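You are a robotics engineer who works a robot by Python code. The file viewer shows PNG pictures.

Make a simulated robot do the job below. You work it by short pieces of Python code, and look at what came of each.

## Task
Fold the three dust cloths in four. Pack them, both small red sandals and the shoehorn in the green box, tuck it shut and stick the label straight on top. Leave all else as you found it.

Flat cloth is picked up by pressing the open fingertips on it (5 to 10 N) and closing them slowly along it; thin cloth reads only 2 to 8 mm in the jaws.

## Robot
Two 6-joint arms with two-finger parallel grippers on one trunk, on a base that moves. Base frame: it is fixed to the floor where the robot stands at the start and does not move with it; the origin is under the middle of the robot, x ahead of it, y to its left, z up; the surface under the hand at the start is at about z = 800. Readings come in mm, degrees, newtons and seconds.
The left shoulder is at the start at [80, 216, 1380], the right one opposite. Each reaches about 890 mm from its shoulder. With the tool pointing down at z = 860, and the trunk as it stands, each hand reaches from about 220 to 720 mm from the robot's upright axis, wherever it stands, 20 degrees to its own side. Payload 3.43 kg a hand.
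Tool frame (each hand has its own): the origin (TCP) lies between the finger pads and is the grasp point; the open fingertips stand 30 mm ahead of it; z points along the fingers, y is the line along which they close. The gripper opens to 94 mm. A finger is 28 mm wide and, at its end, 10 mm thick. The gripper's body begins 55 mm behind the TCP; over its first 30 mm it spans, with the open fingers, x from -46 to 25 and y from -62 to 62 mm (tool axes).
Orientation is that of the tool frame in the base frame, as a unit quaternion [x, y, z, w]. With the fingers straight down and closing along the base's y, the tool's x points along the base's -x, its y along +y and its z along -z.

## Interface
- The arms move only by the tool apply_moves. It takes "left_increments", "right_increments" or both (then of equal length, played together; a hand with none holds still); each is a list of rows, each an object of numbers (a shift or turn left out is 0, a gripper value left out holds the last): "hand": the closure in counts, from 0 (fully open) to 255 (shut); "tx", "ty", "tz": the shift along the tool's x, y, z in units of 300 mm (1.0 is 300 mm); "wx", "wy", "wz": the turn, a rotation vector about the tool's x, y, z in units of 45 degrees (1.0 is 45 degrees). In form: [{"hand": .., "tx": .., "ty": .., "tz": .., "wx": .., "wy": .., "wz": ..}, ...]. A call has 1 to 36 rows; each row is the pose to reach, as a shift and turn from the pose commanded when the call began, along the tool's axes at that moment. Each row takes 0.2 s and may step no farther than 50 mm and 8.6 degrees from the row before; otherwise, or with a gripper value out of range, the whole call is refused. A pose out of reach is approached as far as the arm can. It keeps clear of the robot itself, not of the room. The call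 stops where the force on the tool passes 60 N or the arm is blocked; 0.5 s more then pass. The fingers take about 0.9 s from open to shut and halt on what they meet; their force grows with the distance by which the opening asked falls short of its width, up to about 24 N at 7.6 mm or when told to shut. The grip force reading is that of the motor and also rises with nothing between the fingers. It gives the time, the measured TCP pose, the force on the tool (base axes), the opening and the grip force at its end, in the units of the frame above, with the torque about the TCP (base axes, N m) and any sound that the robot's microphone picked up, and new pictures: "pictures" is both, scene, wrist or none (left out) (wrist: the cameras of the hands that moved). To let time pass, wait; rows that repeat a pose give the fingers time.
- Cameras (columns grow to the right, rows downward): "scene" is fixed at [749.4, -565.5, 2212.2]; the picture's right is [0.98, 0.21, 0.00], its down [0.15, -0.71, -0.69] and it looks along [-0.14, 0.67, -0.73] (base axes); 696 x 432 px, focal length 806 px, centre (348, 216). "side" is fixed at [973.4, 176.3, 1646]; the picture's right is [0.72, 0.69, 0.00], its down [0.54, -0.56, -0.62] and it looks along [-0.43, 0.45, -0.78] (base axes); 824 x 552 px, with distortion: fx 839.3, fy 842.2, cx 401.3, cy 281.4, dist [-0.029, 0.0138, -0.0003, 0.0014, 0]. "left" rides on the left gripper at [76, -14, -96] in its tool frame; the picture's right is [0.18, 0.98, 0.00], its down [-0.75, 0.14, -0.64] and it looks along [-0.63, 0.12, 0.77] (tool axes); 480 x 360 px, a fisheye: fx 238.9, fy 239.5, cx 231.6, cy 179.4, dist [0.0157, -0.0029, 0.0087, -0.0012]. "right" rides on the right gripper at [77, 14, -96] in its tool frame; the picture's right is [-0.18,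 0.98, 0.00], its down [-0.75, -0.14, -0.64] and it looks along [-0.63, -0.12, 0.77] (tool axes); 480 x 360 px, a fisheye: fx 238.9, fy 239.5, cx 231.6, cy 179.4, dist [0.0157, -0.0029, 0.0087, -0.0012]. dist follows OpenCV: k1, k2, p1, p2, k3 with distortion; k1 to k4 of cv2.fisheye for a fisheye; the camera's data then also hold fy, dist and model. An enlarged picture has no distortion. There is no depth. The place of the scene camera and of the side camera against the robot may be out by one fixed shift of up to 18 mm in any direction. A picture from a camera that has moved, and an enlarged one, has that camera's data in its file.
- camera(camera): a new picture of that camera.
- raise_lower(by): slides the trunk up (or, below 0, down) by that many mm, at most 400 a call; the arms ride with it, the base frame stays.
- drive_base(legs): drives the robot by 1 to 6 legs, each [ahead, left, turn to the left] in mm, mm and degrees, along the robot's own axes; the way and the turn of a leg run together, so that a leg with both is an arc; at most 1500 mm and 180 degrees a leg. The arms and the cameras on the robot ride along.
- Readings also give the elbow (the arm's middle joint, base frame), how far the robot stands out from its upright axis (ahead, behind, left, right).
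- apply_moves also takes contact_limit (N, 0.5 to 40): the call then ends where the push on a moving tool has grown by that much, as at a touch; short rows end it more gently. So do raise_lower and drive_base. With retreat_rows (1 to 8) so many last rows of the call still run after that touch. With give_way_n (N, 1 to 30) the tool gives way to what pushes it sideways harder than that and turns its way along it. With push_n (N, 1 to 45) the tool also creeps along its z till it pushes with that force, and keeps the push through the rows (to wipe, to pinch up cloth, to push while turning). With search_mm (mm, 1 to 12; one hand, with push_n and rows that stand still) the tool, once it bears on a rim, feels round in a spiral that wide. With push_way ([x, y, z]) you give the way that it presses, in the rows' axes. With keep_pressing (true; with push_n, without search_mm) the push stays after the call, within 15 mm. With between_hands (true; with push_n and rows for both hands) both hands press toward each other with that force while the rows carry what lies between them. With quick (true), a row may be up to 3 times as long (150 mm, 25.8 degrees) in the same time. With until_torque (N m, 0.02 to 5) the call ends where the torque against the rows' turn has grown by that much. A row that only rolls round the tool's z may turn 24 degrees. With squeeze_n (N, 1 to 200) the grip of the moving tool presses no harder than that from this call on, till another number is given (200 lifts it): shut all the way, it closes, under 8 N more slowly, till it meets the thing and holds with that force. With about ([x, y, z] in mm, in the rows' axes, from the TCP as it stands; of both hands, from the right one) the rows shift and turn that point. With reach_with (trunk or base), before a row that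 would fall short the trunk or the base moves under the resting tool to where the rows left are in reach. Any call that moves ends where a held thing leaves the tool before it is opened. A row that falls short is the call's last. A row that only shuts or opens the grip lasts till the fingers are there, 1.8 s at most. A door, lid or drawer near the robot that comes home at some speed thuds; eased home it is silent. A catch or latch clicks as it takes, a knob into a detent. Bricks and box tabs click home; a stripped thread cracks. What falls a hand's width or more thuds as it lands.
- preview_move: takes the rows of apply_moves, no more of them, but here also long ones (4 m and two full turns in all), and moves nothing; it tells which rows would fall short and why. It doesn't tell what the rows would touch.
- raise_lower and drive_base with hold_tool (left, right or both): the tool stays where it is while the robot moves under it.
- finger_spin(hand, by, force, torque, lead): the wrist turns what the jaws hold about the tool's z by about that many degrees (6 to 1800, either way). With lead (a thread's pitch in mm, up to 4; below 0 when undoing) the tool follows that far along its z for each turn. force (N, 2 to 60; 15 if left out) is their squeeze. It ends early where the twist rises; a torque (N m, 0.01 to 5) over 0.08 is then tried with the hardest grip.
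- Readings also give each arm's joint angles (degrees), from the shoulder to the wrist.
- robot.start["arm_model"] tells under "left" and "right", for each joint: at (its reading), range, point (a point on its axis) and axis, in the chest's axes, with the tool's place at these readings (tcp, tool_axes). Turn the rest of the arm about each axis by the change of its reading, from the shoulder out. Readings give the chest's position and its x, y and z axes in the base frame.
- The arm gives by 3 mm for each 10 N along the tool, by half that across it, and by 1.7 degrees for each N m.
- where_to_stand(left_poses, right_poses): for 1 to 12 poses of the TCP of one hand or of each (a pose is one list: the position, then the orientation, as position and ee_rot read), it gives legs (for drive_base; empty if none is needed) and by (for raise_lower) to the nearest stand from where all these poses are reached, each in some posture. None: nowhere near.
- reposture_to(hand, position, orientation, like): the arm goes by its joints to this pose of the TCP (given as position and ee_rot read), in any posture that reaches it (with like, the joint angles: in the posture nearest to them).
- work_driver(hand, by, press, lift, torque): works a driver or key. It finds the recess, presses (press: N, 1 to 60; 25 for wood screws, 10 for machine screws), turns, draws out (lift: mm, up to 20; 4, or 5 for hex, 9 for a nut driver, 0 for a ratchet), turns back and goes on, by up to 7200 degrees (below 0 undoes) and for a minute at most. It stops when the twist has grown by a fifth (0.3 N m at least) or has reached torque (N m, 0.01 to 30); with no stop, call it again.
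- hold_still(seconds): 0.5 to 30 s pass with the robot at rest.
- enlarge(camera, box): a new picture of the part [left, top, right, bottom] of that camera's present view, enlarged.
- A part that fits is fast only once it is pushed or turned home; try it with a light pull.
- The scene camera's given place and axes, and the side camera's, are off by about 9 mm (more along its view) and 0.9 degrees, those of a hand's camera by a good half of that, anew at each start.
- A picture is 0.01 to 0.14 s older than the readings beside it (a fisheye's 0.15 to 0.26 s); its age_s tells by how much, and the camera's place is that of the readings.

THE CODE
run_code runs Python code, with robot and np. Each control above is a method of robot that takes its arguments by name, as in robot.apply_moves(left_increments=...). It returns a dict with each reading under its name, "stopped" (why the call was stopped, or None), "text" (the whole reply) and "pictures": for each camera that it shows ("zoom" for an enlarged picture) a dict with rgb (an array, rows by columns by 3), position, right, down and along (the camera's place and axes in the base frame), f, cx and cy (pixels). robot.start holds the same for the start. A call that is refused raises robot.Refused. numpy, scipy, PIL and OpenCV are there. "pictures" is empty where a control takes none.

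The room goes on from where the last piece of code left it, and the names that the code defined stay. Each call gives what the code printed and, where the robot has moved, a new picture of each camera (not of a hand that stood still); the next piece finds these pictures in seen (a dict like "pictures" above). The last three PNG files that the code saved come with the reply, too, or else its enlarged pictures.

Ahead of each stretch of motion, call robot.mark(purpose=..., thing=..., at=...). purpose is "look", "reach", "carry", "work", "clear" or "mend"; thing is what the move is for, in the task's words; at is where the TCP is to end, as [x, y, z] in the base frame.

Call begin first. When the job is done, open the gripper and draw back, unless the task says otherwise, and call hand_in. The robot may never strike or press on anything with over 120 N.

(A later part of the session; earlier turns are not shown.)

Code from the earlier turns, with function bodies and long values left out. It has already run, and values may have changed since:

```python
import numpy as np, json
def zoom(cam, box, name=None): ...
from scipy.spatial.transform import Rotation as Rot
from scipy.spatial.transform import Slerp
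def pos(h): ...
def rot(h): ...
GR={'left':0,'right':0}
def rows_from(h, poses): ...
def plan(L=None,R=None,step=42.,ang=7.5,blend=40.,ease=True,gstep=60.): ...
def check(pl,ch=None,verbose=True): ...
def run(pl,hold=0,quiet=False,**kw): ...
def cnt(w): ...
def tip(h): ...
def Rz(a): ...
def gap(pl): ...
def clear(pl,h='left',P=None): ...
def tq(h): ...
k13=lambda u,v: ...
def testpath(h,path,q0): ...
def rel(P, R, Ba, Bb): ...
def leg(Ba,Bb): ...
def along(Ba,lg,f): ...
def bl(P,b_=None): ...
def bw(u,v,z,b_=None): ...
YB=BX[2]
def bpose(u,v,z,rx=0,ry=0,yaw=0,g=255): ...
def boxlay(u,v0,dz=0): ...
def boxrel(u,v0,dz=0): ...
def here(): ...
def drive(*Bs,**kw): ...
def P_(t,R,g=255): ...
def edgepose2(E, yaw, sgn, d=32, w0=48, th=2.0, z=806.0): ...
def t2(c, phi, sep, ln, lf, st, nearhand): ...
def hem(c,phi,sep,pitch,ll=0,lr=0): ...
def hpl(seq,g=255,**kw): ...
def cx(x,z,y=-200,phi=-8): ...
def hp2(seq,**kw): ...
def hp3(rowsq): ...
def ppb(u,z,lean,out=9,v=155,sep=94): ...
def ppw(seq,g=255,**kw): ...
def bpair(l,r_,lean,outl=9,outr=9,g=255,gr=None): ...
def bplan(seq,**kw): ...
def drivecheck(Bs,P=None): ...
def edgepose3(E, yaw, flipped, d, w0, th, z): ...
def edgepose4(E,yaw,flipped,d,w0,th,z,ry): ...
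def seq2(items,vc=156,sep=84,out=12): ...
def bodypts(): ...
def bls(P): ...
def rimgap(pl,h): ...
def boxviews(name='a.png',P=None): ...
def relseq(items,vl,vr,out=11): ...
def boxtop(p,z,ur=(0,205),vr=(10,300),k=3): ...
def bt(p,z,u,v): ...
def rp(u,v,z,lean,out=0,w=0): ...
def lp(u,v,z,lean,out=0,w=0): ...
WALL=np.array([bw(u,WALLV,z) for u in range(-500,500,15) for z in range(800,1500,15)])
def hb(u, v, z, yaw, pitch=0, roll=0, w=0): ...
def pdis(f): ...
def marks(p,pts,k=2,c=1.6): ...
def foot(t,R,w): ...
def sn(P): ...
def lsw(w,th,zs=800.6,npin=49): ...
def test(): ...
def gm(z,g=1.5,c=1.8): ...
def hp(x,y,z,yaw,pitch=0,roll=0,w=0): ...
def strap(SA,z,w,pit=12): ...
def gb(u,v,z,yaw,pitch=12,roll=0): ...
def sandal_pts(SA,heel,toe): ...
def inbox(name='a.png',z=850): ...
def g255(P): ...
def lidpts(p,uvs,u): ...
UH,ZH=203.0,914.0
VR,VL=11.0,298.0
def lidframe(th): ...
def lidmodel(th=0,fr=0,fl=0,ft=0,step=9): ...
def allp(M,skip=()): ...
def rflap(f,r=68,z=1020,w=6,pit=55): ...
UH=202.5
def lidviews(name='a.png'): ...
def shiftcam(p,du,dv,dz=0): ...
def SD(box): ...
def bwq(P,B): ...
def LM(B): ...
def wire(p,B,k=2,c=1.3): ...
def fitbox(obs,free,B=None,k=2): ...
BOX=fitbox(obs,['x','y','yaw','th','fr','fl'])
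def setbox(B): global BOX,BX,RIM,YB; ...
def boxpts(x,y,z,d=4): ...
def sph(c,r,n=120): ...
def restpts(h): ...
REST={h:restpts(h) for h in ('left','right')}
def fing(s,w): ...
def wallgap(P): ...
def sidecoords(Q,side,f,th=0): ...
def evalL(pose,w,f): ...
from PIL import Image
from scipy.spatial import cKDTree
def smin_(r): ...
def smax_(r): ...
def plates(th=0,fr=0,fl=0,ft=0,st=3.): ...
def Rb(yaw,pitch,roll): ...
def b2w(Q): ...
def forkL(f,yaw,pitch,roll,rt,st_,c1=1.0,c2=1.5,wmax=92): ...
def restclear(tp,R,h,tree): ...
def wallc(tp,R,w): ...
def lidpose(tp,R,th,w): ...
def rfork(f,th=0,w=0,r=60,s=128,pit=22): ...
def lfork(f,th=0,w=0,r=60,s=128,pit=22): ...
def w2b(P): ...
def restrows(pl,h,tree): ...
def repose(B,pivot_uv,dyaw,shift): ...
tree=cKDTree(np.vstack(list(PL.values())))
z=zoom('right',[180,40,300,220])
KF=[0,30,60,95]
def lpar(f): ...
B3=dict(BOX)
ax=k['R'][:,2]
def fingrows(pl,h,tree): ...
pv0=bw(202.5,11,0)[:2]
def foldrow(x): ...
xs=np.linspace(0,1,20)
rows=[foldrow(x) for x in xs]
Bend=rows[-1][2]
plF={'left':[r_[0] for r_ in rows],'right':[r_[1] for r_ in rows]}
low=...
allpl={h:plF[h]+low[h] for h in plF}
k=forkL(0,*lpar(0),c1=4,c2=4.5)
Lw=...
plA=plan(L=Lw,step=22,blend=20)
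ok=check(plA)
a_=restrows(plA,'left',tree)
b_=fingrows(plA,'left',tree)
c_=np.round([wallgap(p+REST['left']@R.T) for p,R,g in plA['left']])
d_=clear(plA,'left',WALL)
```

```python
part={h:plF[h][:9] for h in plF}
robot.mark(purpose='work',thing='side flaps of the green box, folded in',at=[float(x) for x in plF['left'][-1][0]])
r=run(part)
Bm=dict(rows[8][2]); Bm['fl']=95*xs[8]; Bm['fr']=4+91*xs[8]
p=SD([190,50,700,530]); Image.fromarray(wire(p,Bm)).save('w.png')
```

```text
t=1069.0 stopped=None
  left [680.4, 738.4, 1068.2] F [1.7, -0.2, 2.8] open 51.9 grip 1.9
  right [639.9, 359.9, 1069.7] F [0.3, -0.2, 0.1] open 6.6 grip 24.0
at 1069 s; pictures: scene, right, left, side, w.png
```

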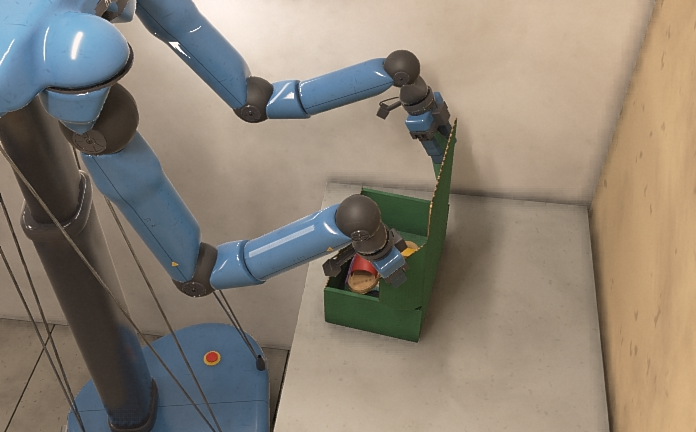

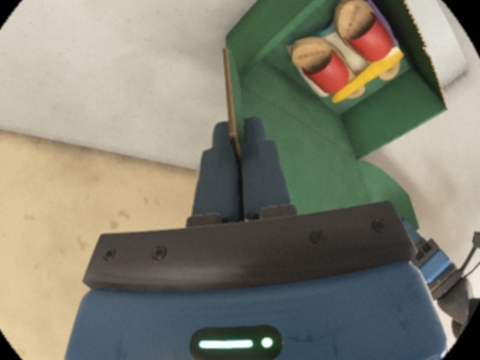

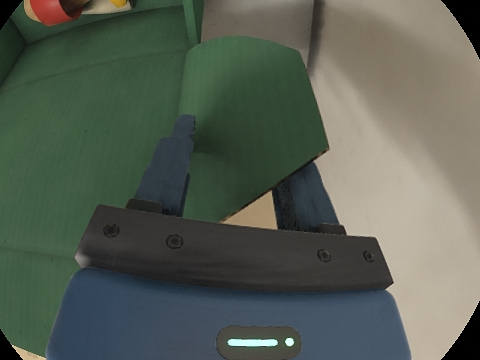

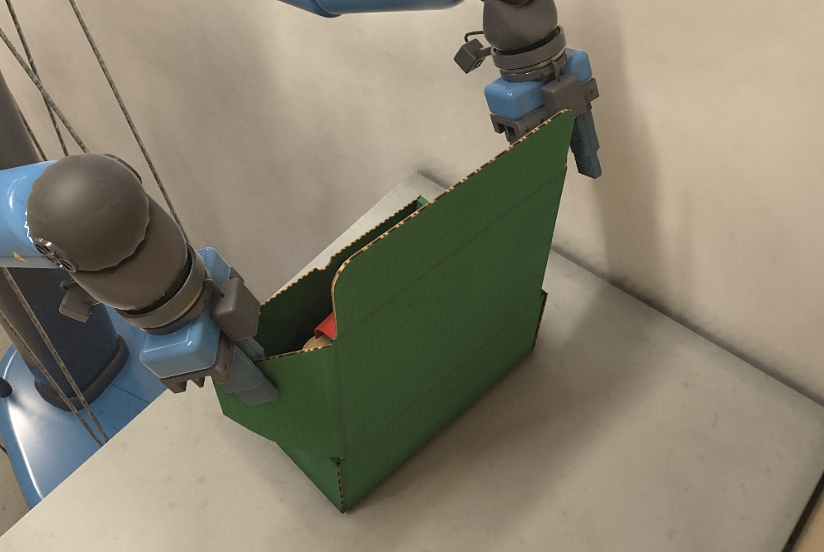

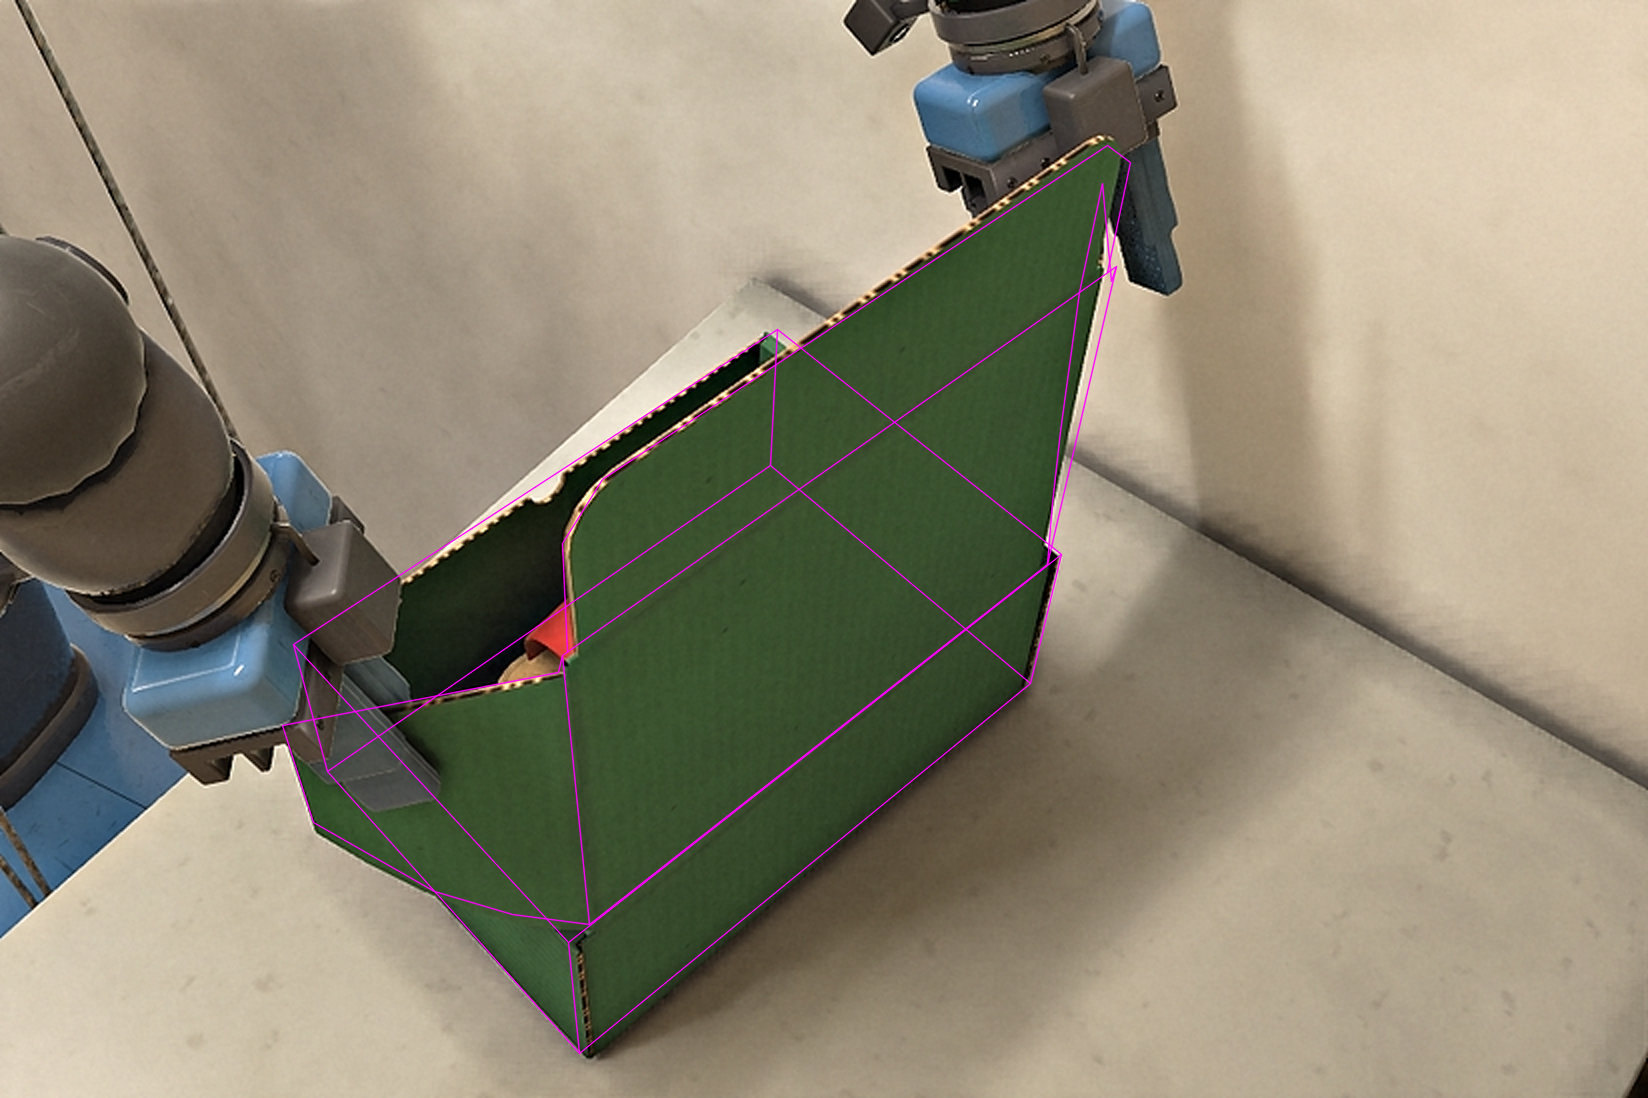

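```python
part={h:plF[h][9:] for h in plF}
r=run(part)
Bm=dict(Bend); Bm['fl']=95; Bm['fr']=95
p=SD([190,50,700,530]); Image.fromarray(wire(p,Bm)).save('w.png')
```

```text
t=1072.0 stopped=stopped in row 11 (left hand): the held thing left the tool; the commanded pose is now the measured one
  left [623.7, 692.4, 1069.3] F [1.2, 3.6, 1.6] open 8.1 grip 1.7
  right [620.8, 419.1, 1070.5] F [1.3, -1.4, 0.0] open 6.6 grip 23.5
at 1072 s; pictures: scene, right, left, side, w.png
```

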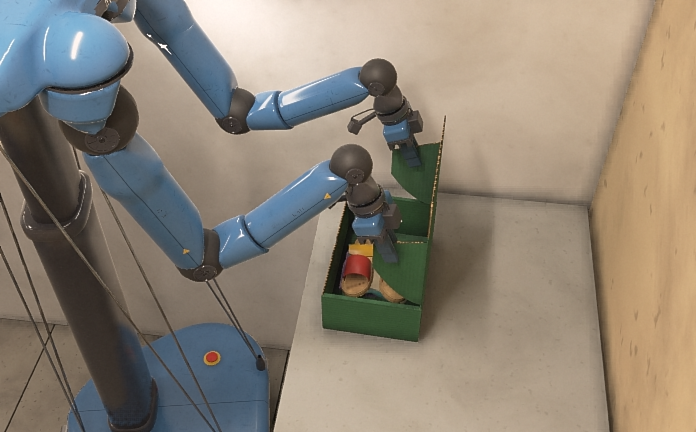

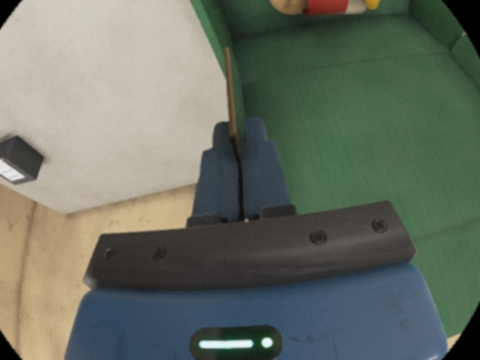

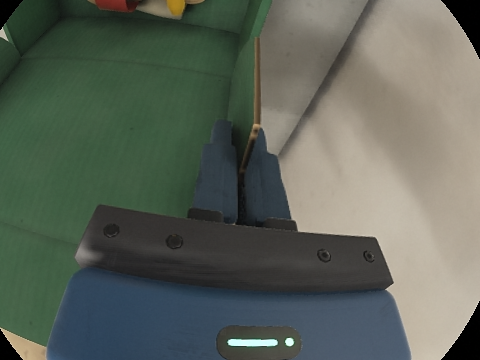

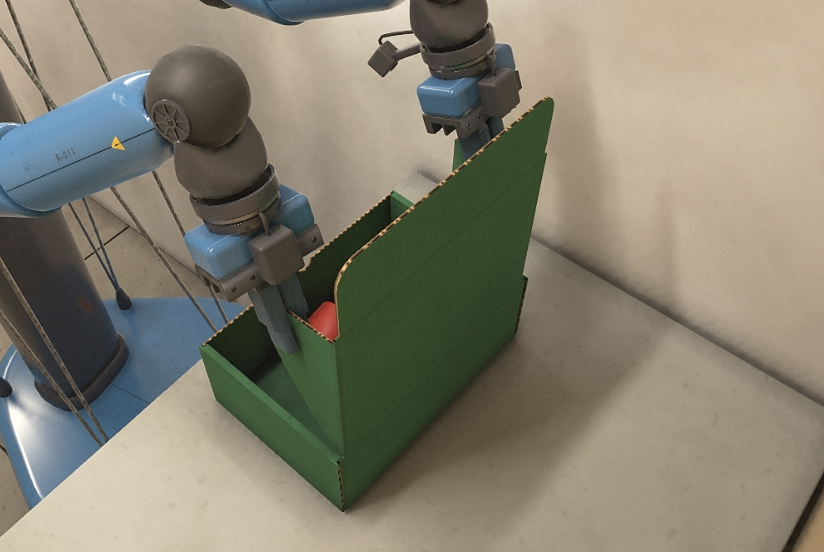

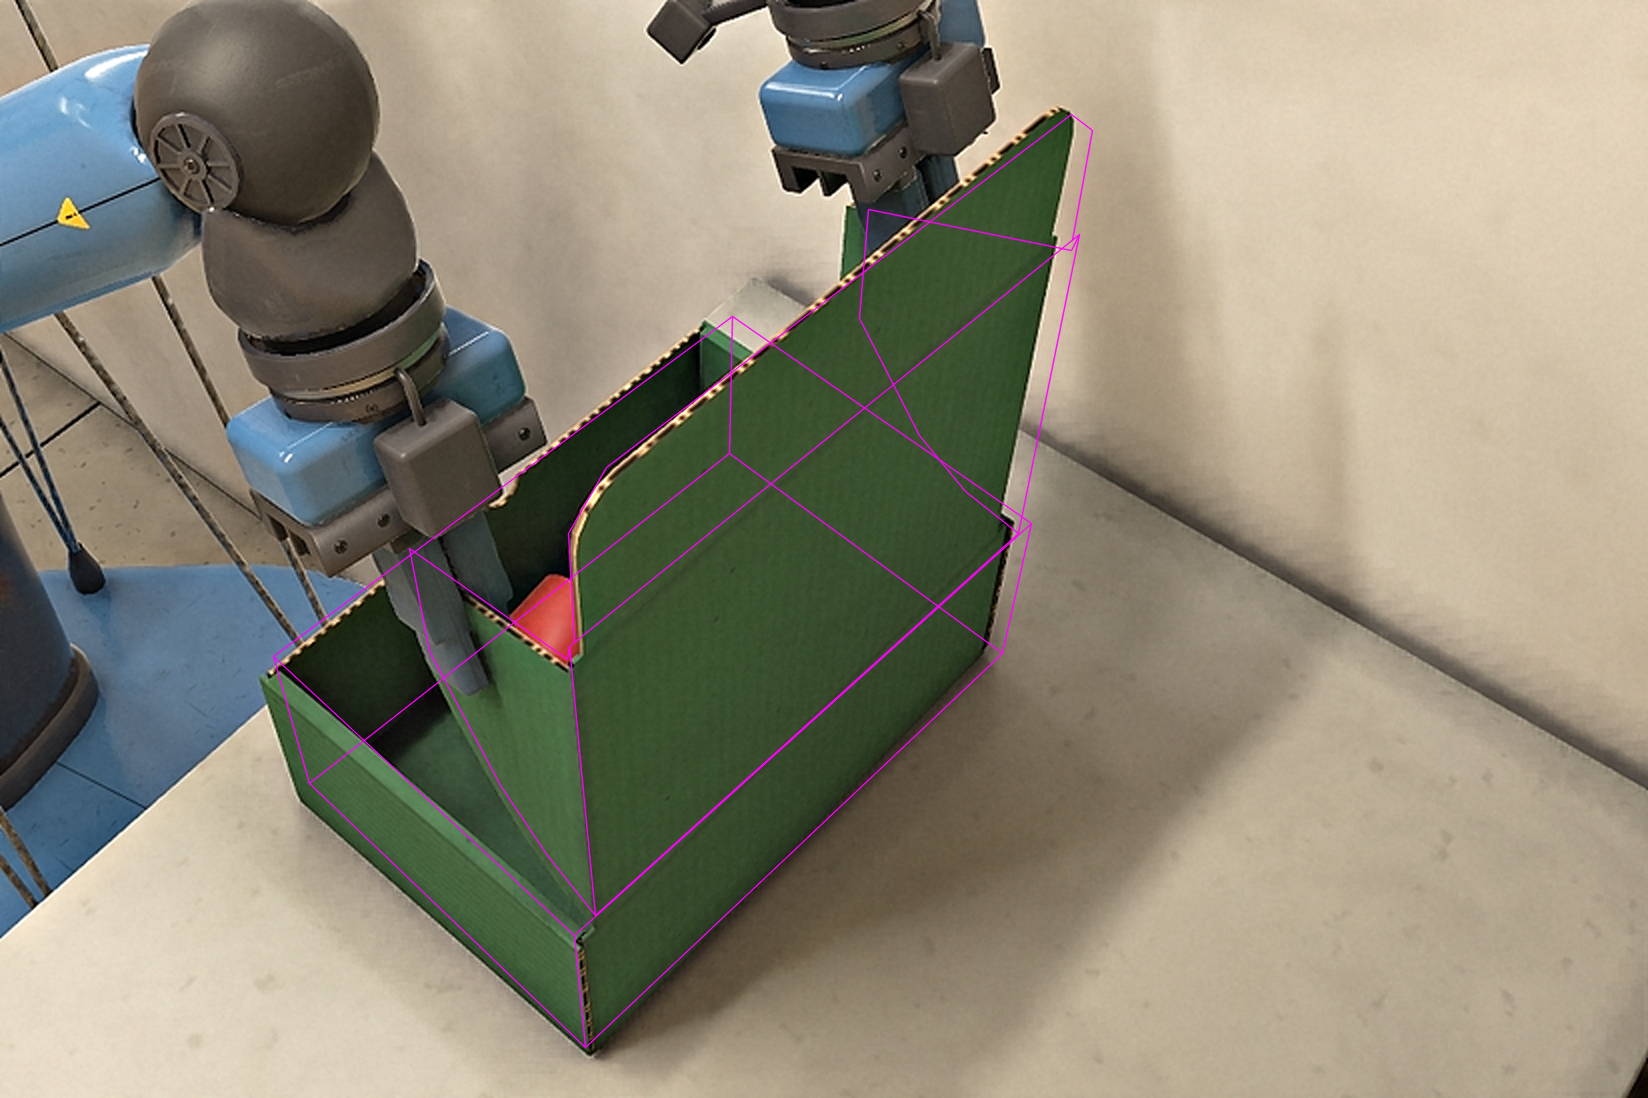

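```python
obs=[(p,'brb',(592,1055)),(p,'blb',(988,650)),(p,'blt',(1014,521)),(p,'brt',(582,940)),(p,'frb',(301,800)),(p,'frt',(262,678)),(p,'flt',(705,322)),(p,'TR0',(580,655)),(p,'Lc',(1056,237)),(p,'Ltop',(847,207))]
B4=fitbox(obs,['x','y','yaw','th','fl'],Bm); setbox(B4)
for h,sd in (('right','R'),('left','L')):
    t=bl(tip(h)); Rh=Rz(-YB)@rot(h); yv=Rh[:,1]
    print(h,np.round(t,1),'yaw of pads %.1f'%np.degrees(np.arctan2(-yv[0],yv[1])))
Image.fromarray(wire(p,B4)).save('w.png')
zl=zoom('left',[120,0,360,230]); zr=zoom('right',[120,0,360,230])
Image.fromarray(np.hstack([wire(zl,B4),wire(zr,B4)])).save('z.png')
```

```text
{'x': 492.6, 'y': 393.2, 'yaw': 1.6, 'th': 0.2, 'fr': 95.0, 'fl': 94.5, 'ft': 0.0} res px [1.9 1.3 2.1 3.5 1.7 0.5 1.6 0.6 4.8 0.8]
right [ 139.7   21.  1042.6] yaw of pads -7.5
left [ 150.4  296.3 1041.5] yaw of pads 2.7
at 1072 s; pictures: w.png, z.png
```

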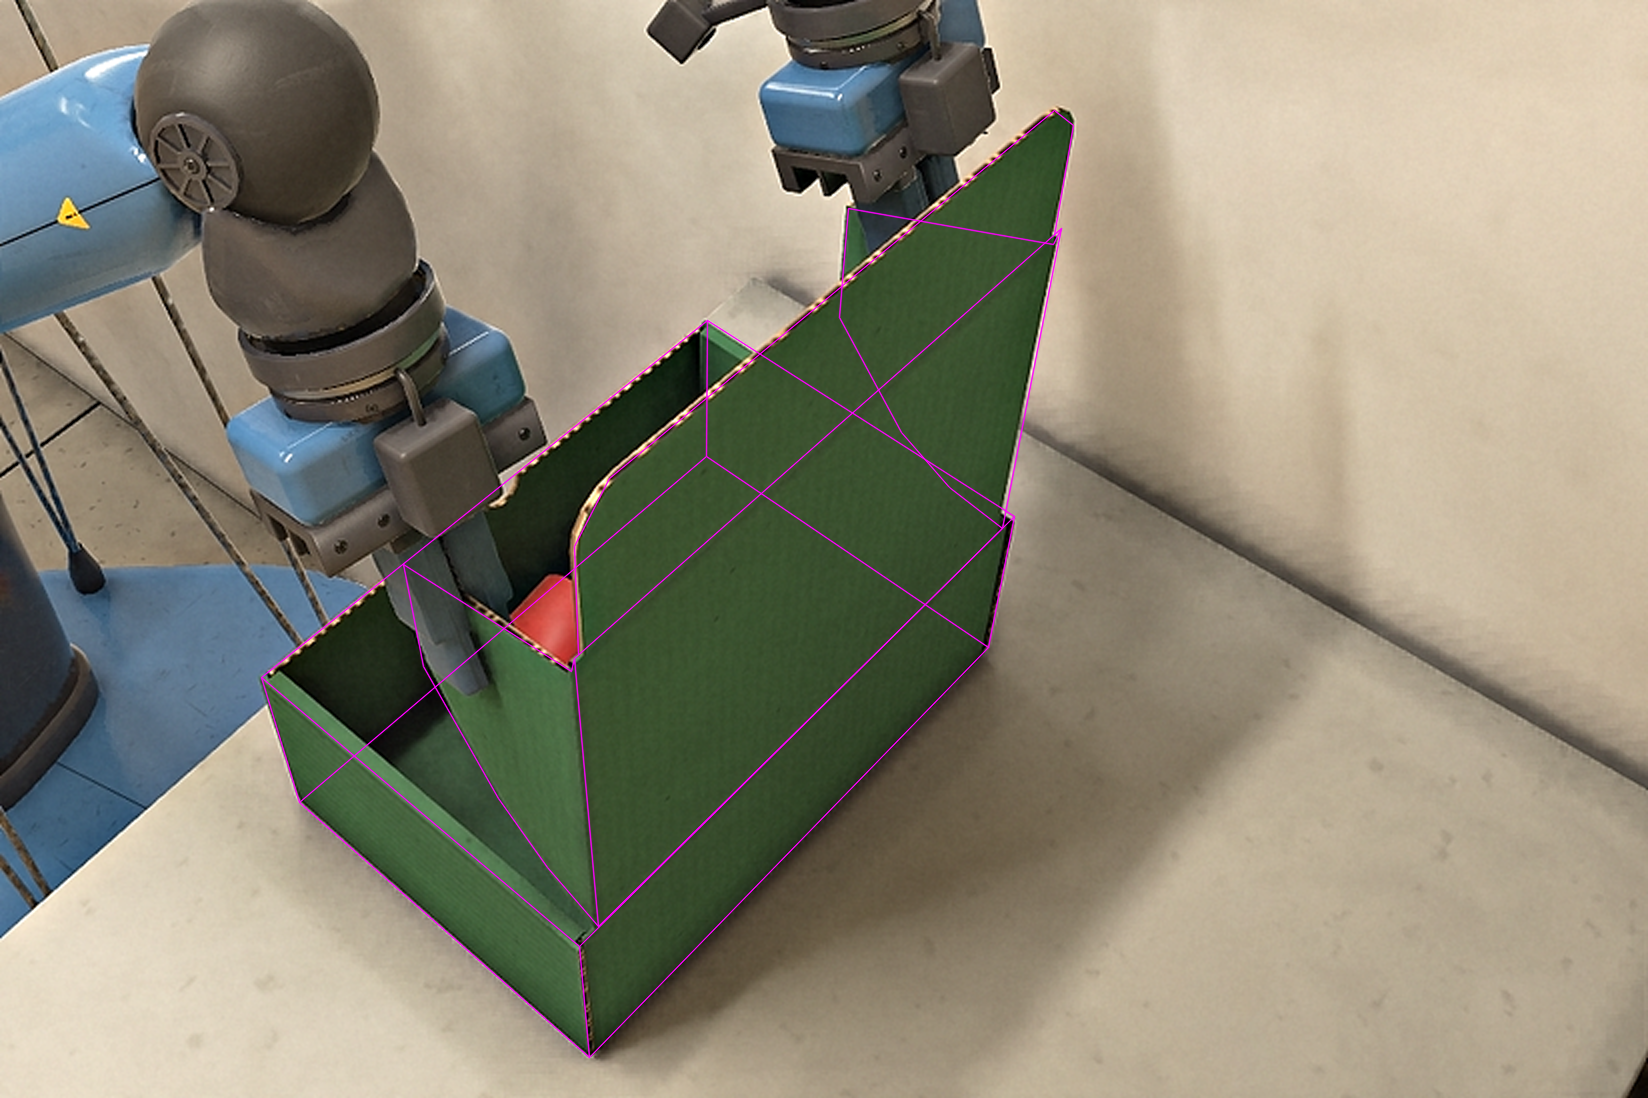

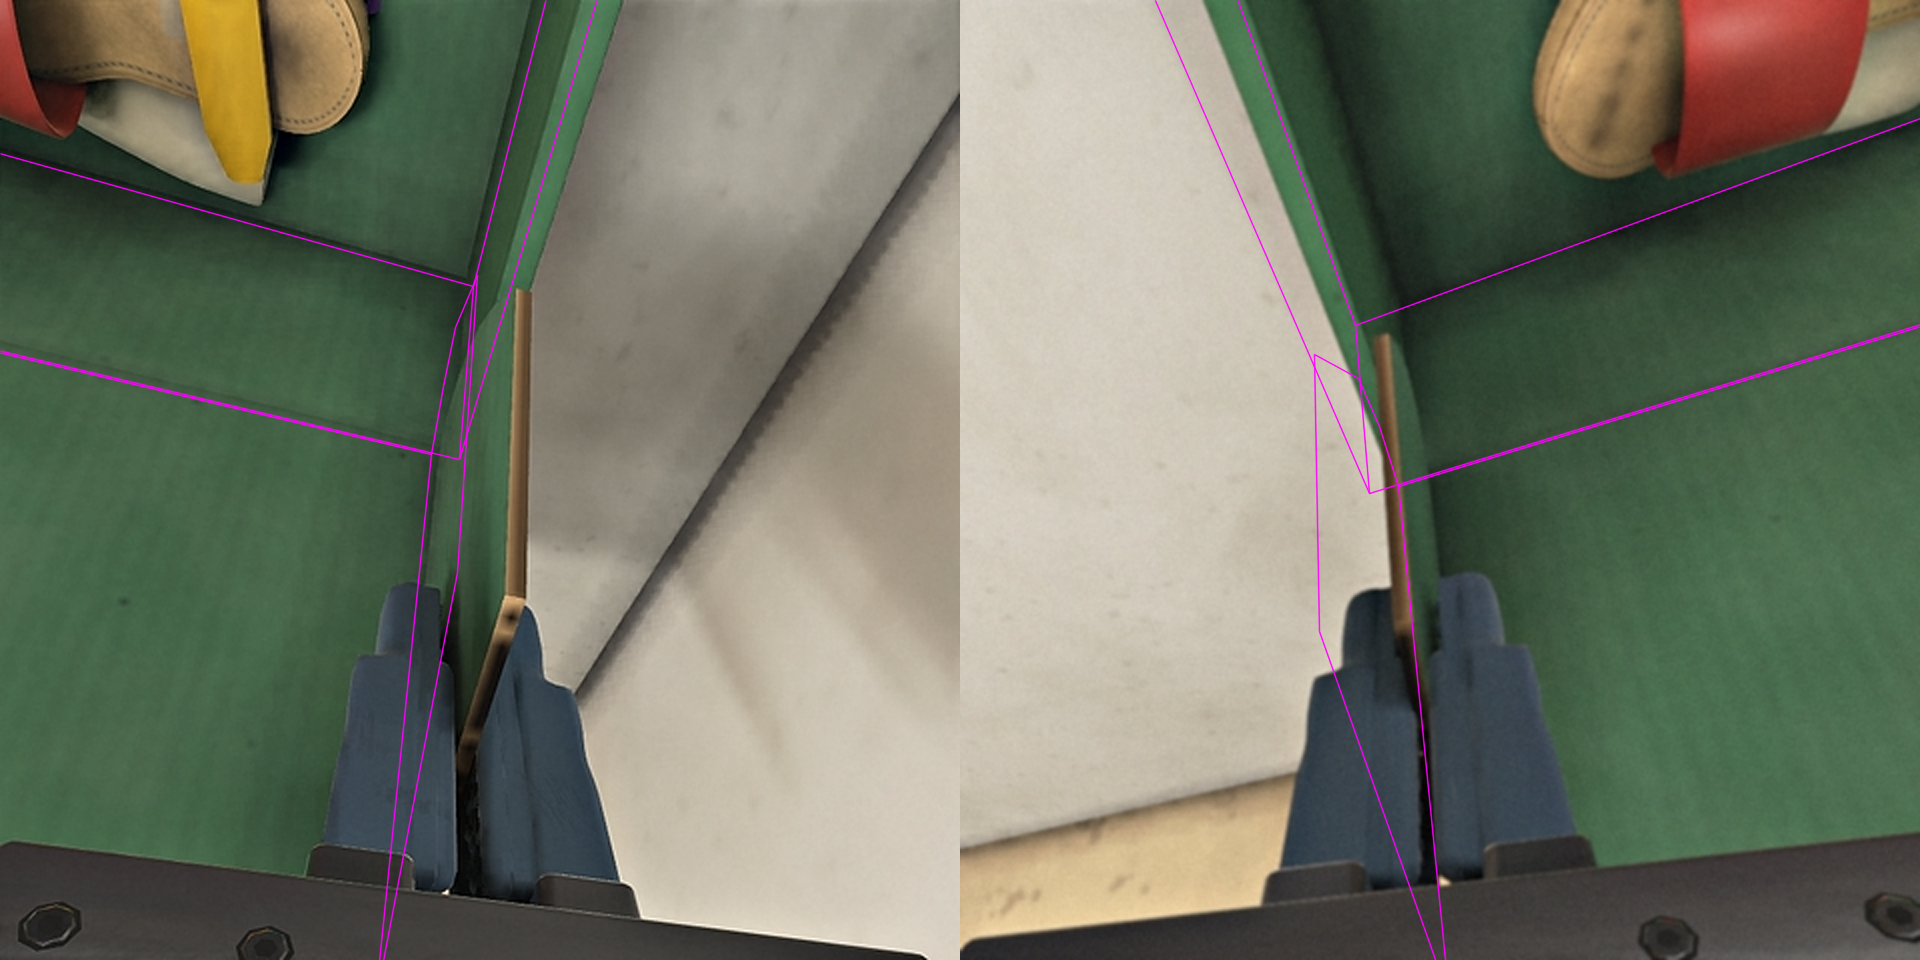

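```python
tR=bl(tip('right')); RR_=Rz(-YB)@rot('right'); tL=bl(tip('left')); RL_=Rz(-YB)@rot('left')
def Lrow(th,df,w=8):
    c=np.array([UH,VL,0]); Q=Rz(df); return lidpose(c+Q@(tL-c),Q@RL_,th,w)
ths=[1.5,4.5,8.5,13,17.5,22,26.5,31,35,39,42.5,45,46]
low={'left':[Lrow(th,4*min(1,(i+1)/3)) for i,th in enumerate(ths)],'right':[lidpose(tR,RR_,th,0) for th in ths]}
ok=check(low); g_=gap(low); c_=clear(low,'left',WALL)
print(GR)
if ok and g_>40 and c_>20:
    robot.mark(purpose='work',thing='lid of the green box, lowered with its side flaps guided in',at=[float(x) for x in low['right'][-1][0]])
    r=run(low)
    Bm=dict(B4); Bm.update(th=46,fr=97.5,fl=95)
    p=SD([150,120,660,530]); Image.fromarray(wire(p,Bm)).save('w.png')
```

```text
left 13 rows; worst ik err 0.0 
   qmin [-13.24 -15.31   0.    99.32  -4.53 -95.24   2.02] qmax [-12.49  19.46   0.   112.15  -1.18 -19.51   9.84] 
   qend [-12.7  -15.31   0.   102.68  -4.53 -19.51   9.84]
right 13 rows; worst ik err 0.0 
   qmin [ -36.82  -19.66    0.    105.11  -65.45 -103.88   29.62] qmax [-13.35   9.44   0.   120.49 -13.2  -55.12  85.09] 
   qend [-36.82 -19.66   0.   105.11 -65.45 -55.12  85.09]
least gap between arms 115 (parts 4,4) at row 6
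left arm to obstacle: 90 (part 4, row 12)
{'left': 233.29787234042553, 'right': 255.0}
t=1075.2 stopped=None
  left [531.8, 685.0, 976.6] F [0.3, 3.3, 2.4] open 7.8 grip 1.1
  right [530.3, 416.7, 970.6] F [1.0, -2.3, 3.6] open 6.6 grip 24.7
at 1075 s; pictures: scene, right, left, side, w.png
```

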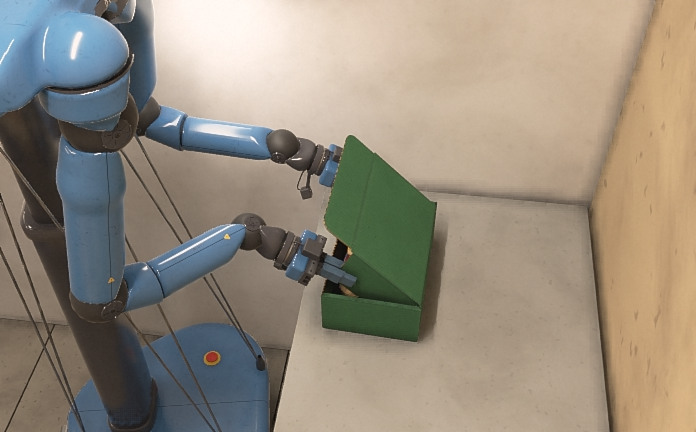

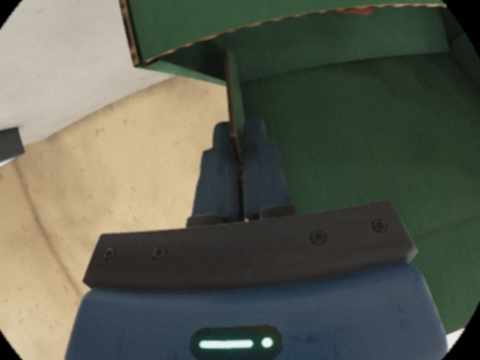

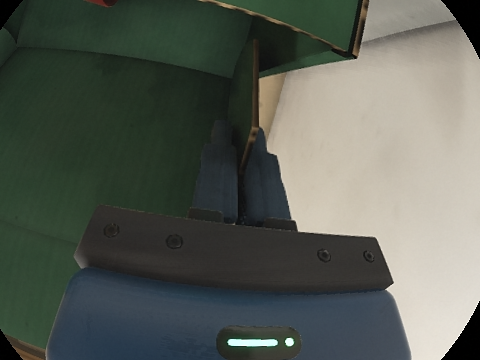

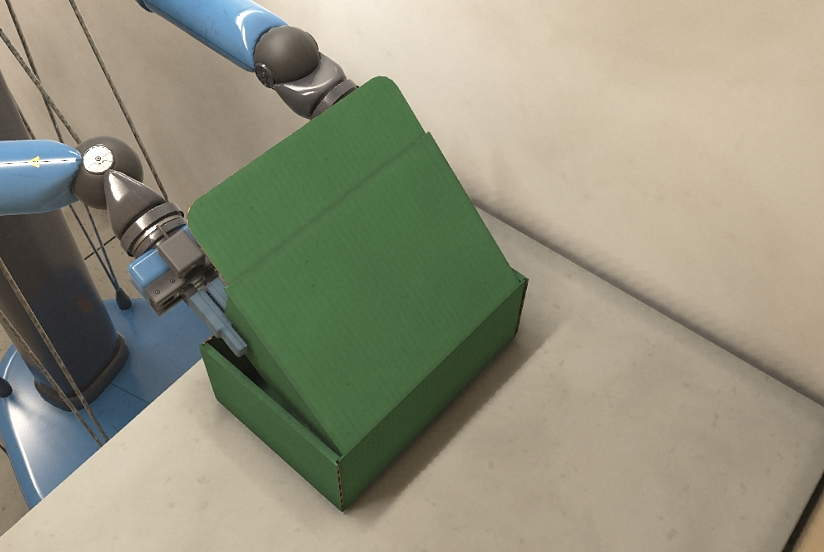

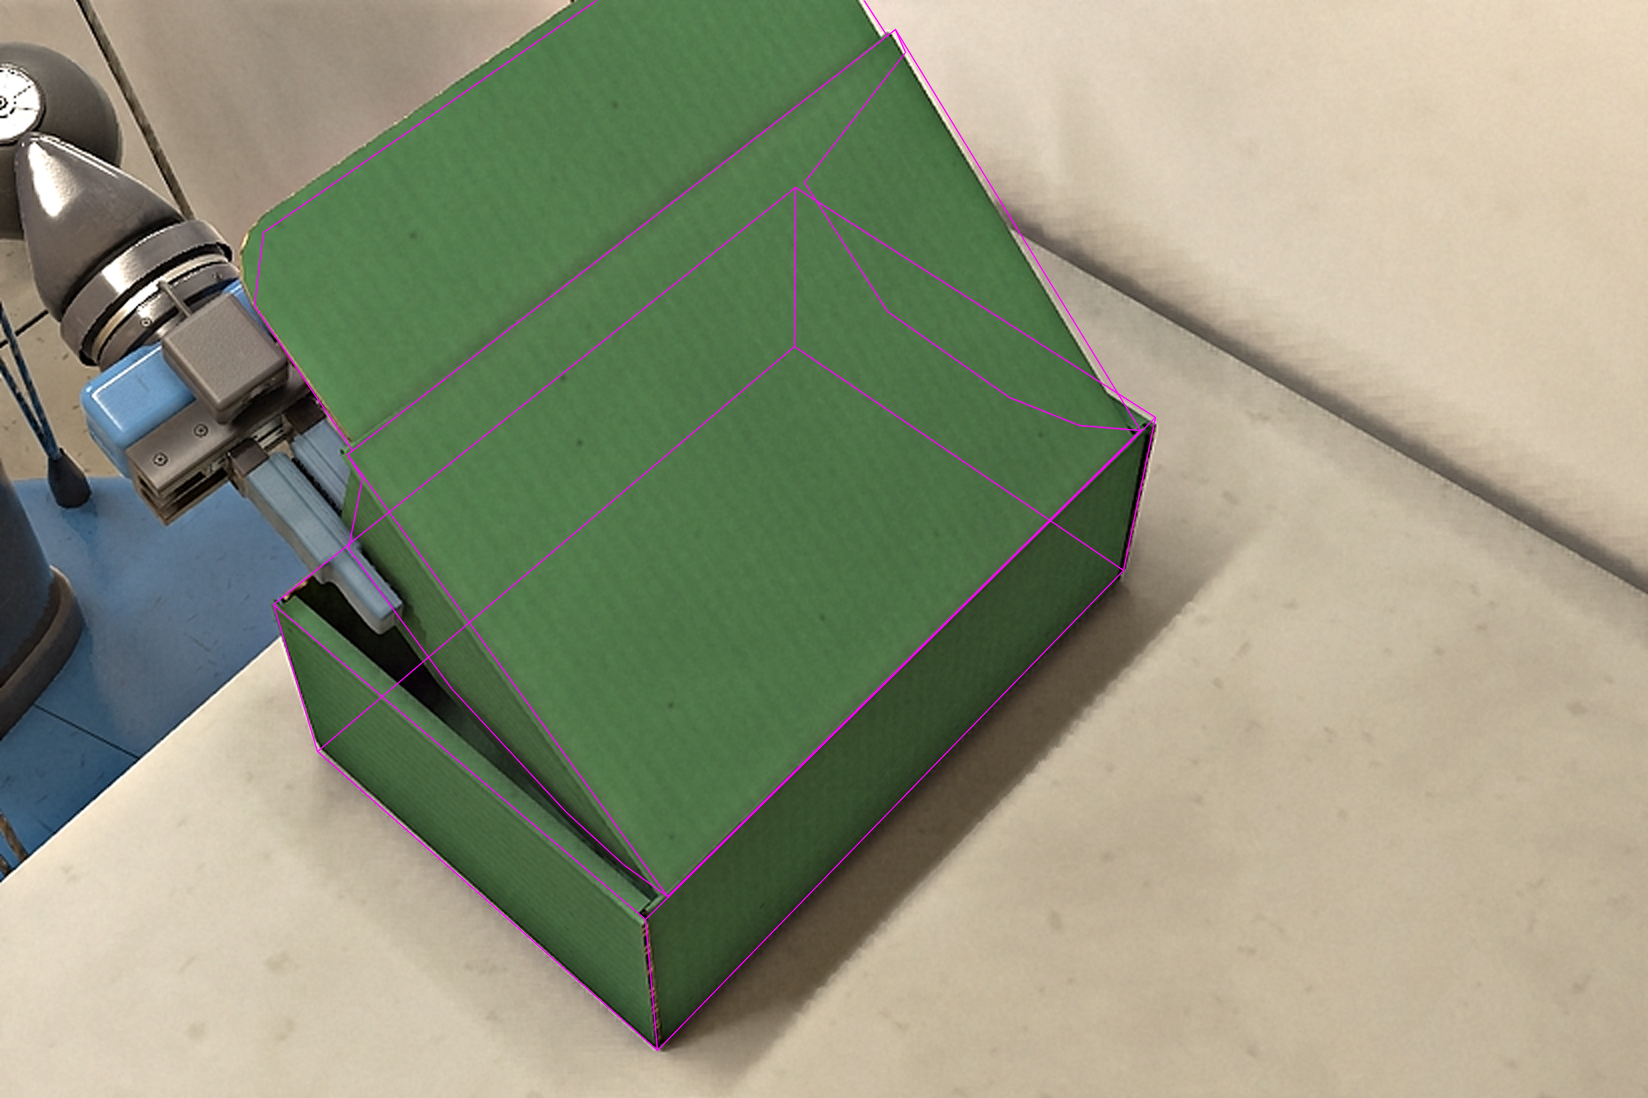

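```python
LT=199.
def Rt(psi):
    s,c=np.sin(np.radians(psi)),np.cos(np.radians(psi)); return np.array([[0,1.,0],[c,0,s],[s,0,-c]]).T
def dirv(a): return np.array([-np.sin(np.radians(a)),0,np.cos(np.radians(a))])
def crease(th,v=155): return np.array([UH,v,ZH])+LT*dirv(th)
def bp(tp,R,w): return P_(b2w(tp)[0],Rz(YB)@R,cnt(w))
def tpinch(th,ft,rho=38,w=0,v=155): return bp(crease(th,v)+rho*dirv(th+ft),Rt(th+ft),w)
print(np.linalg.det(Rt(46)))
tree=cKDTree(np.vstack(list(plates(46,90,90,0).values())))
tL=bl(tip('left')); RL_=Rz(-YB)@rot('left'); print(tL)
Rmid=Slerp([0,1],Rot.from_matrix([RL_,Rt(46)]))([0.08,0.62]).as_matrix()
Lw=[bp(tL-RL_[:,2]*8+[0,4,0],RL_,26),bp(tL-RL_[:,2]*72+[0,2,0],Rmid[0],32),bp([-50,215,1085],Rmid[1],40),tpinch(46,0,rho=103,w=40),tpinch(46,0,rho=38,w=22)]
plS=plan(L=Lw,step=32,blend=30); ok=check(plS)
print(restrows(plS,'left',tree)); print(fingrows(plS,'left',tree)); gap(plS); clear(plS,'left',WALL)
fold={'left':[tpinch(46,ft) for ft in range(0,71,7)]}; check(fold)
pv=robot.preview_move(left_increments=rows_from('left',plS['left'][::2]+fold['left'][::2])); print(pv['text'][:600])
```

```text
0.9999999999999999
[ 74.81 291.98 965.28]
left 18 rows; worst ik err 0.0 
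   qmin [-41.62 -29.81   0.   103.55 -19.42 -87.01 -69.26] qmax [-11.23  -5.68   0.   142.66   4.24 -19.77   7.02] 
   qend [-38.66  -5.68   0.   128.58 -17.65 -80.11 -69.26]
[ 32.  43.  53.  57.  61.  66.  75.  86.  97. 106. 109. 111. 111. 111. 108.  93.  62.  47.]
[ 1.  7. 20. 36. 48. 44. 38. 32. 28. 28. 29. 29. 26. 26. 25. 18. 12. 10.]
least gap between arms 71 (parts 4,3) at row 17
left arm to obstacle: 62 (part 0, row 10)
left 11 rows; worst ik err 0.0 
   qmin [ -46.96  -21.12    0.     74.93 -148.87  -80.11  -69.26] qmax [-38.66  -5.68   0.   128.58 -17.65 -32.83  58.66] 
   qend [ -43.48  -10.17    0.     74.93 -148.87  -58.54   58.66]
every row is in reach
at 1075 s; pictures: scene, side
```

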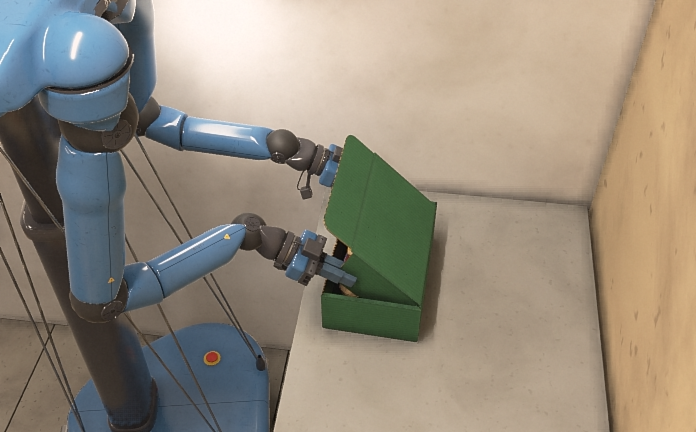

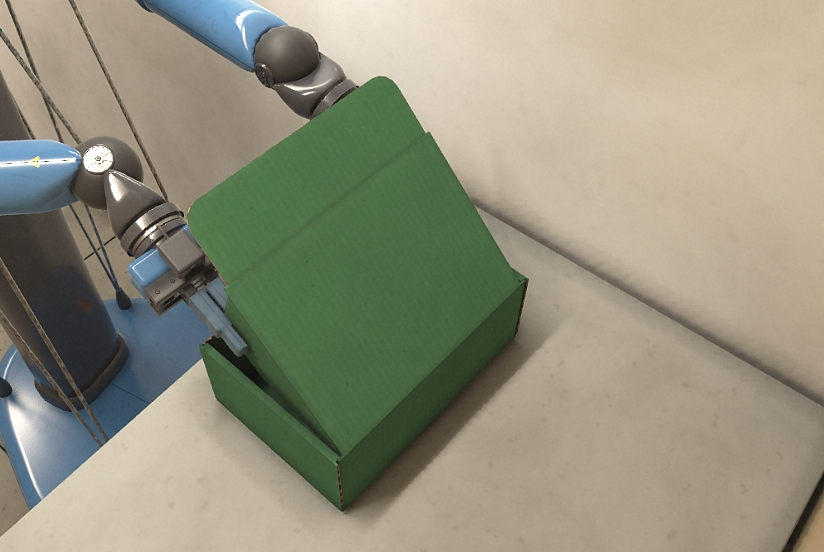

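```python
plS['left']=plS['left']+[tpinch(46,0,w=0)]
robot.mark(purpose='reach',thing='front tuck flap of the green box',at=[float(x) for x in plS['left'][-1][0]])
r=run(plS)
Bm=dict(B4); Bm.update(th=46,fr=97.5,fl=90)
p=SD([130,20,640,530]); Image.fromarray(wire(p,Bm)).save('w.png')
```

```text
t=1080.0 stopped=None
  left [498.8, 548.6, 1098.4] F [-0.1, 0.6, 1.4] open 6.6 grip 23.8
  right [530.3, 416.8, 970.5] F [2.0, -0.7, 3.8] open 6.6 grip 23.8
at 1080 s; pictures: scene, left, side, w.png
```

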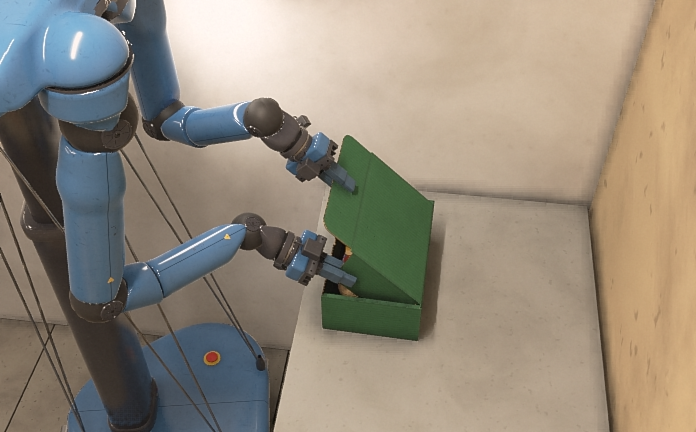

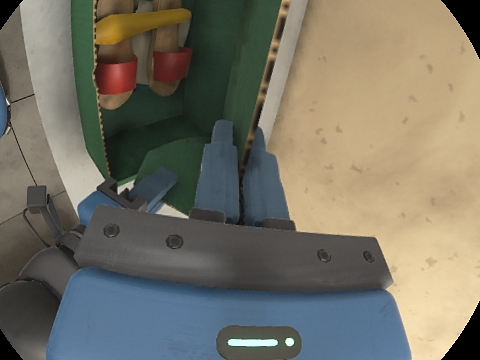

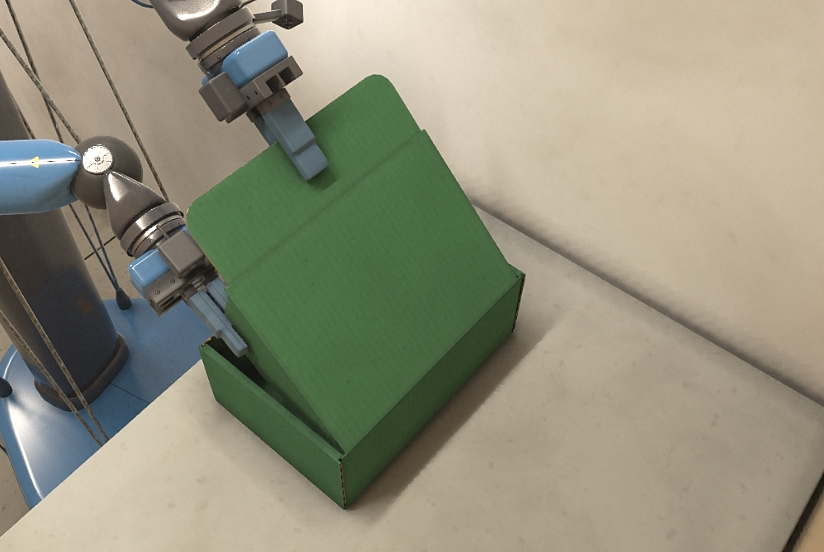

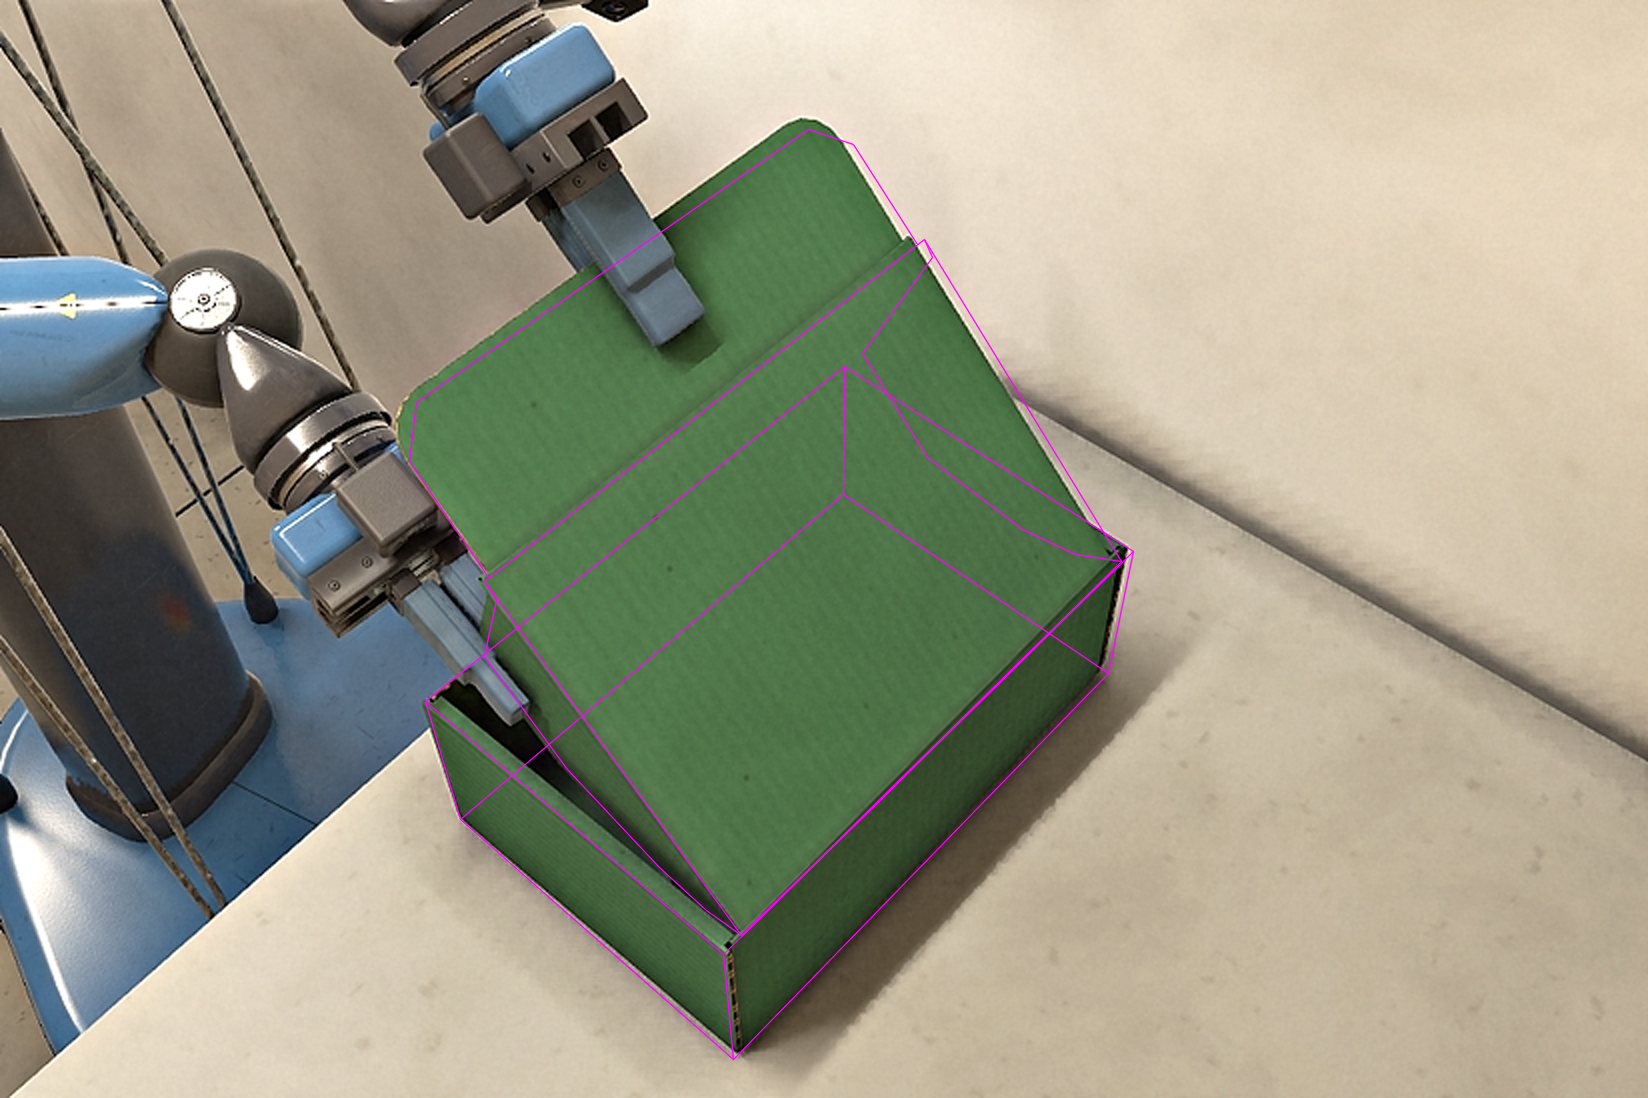

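```python
tR=bl(tip('right')); RR_=Rz(-YB)@rot('right'); print(tR)
Rw=[bp(tR-RR_[:,2]*6+[0,-7,0],RR_,28),bp(tR-RR_[:,2]*66+[0,-12,0],RR_,28),bp([25,-95,1035],Rb(20,48,0),10)]
plR=plan(R=Rw,step=32,blend=25); ok=check(plR)
a_=restrows(plR,'right',tree); b_=fingrows(plR,'right',tree); print(a_,b_); g_=gap(plR)
if ok and a_.min()>15 and g_>30:
    robot.mark(purpose='clear',thing='right side flap of the green box',at=[float(x) for x in plR['right'][-1][0]])
    r=run(plR)
    p=SD([130,20,640,530]); Image.fromarray(wire(p,Bm)).save('w.png')
```

```text
[ 65.93  21.25 958.93]
right 9 rows; worst ik err 0.0 
   qmin [-45.59 -36.61   0.   105.82 -65.92 -62.96 -26.25] qmax [ 18.3  -20.27   0.   138.45  20.04 -43.46  86.93] 
   qend [ 18.3  -31.94   0.   138.45  20.04 -62.63 -26.25]
[40. 45. 55. 58. 49. 44. 45. 61. 71.] [-1.  6.  9. 23. 27. 40. 60. 81. 92.]
least gap between arms 63 (parts 3,3) at row 2
t=1082.8 stopped=None
  left [498.7, 548.1, 1099.5] F [-0.6, -0.1, 2.8] open 6.6 grip 24.0
  right [497.9, 295.3, 1052.3] F [1.6, 0.0, 0.3] open 14.7 grip 0.0
at 1083 s; pictures: scene, right, side, w.png
```

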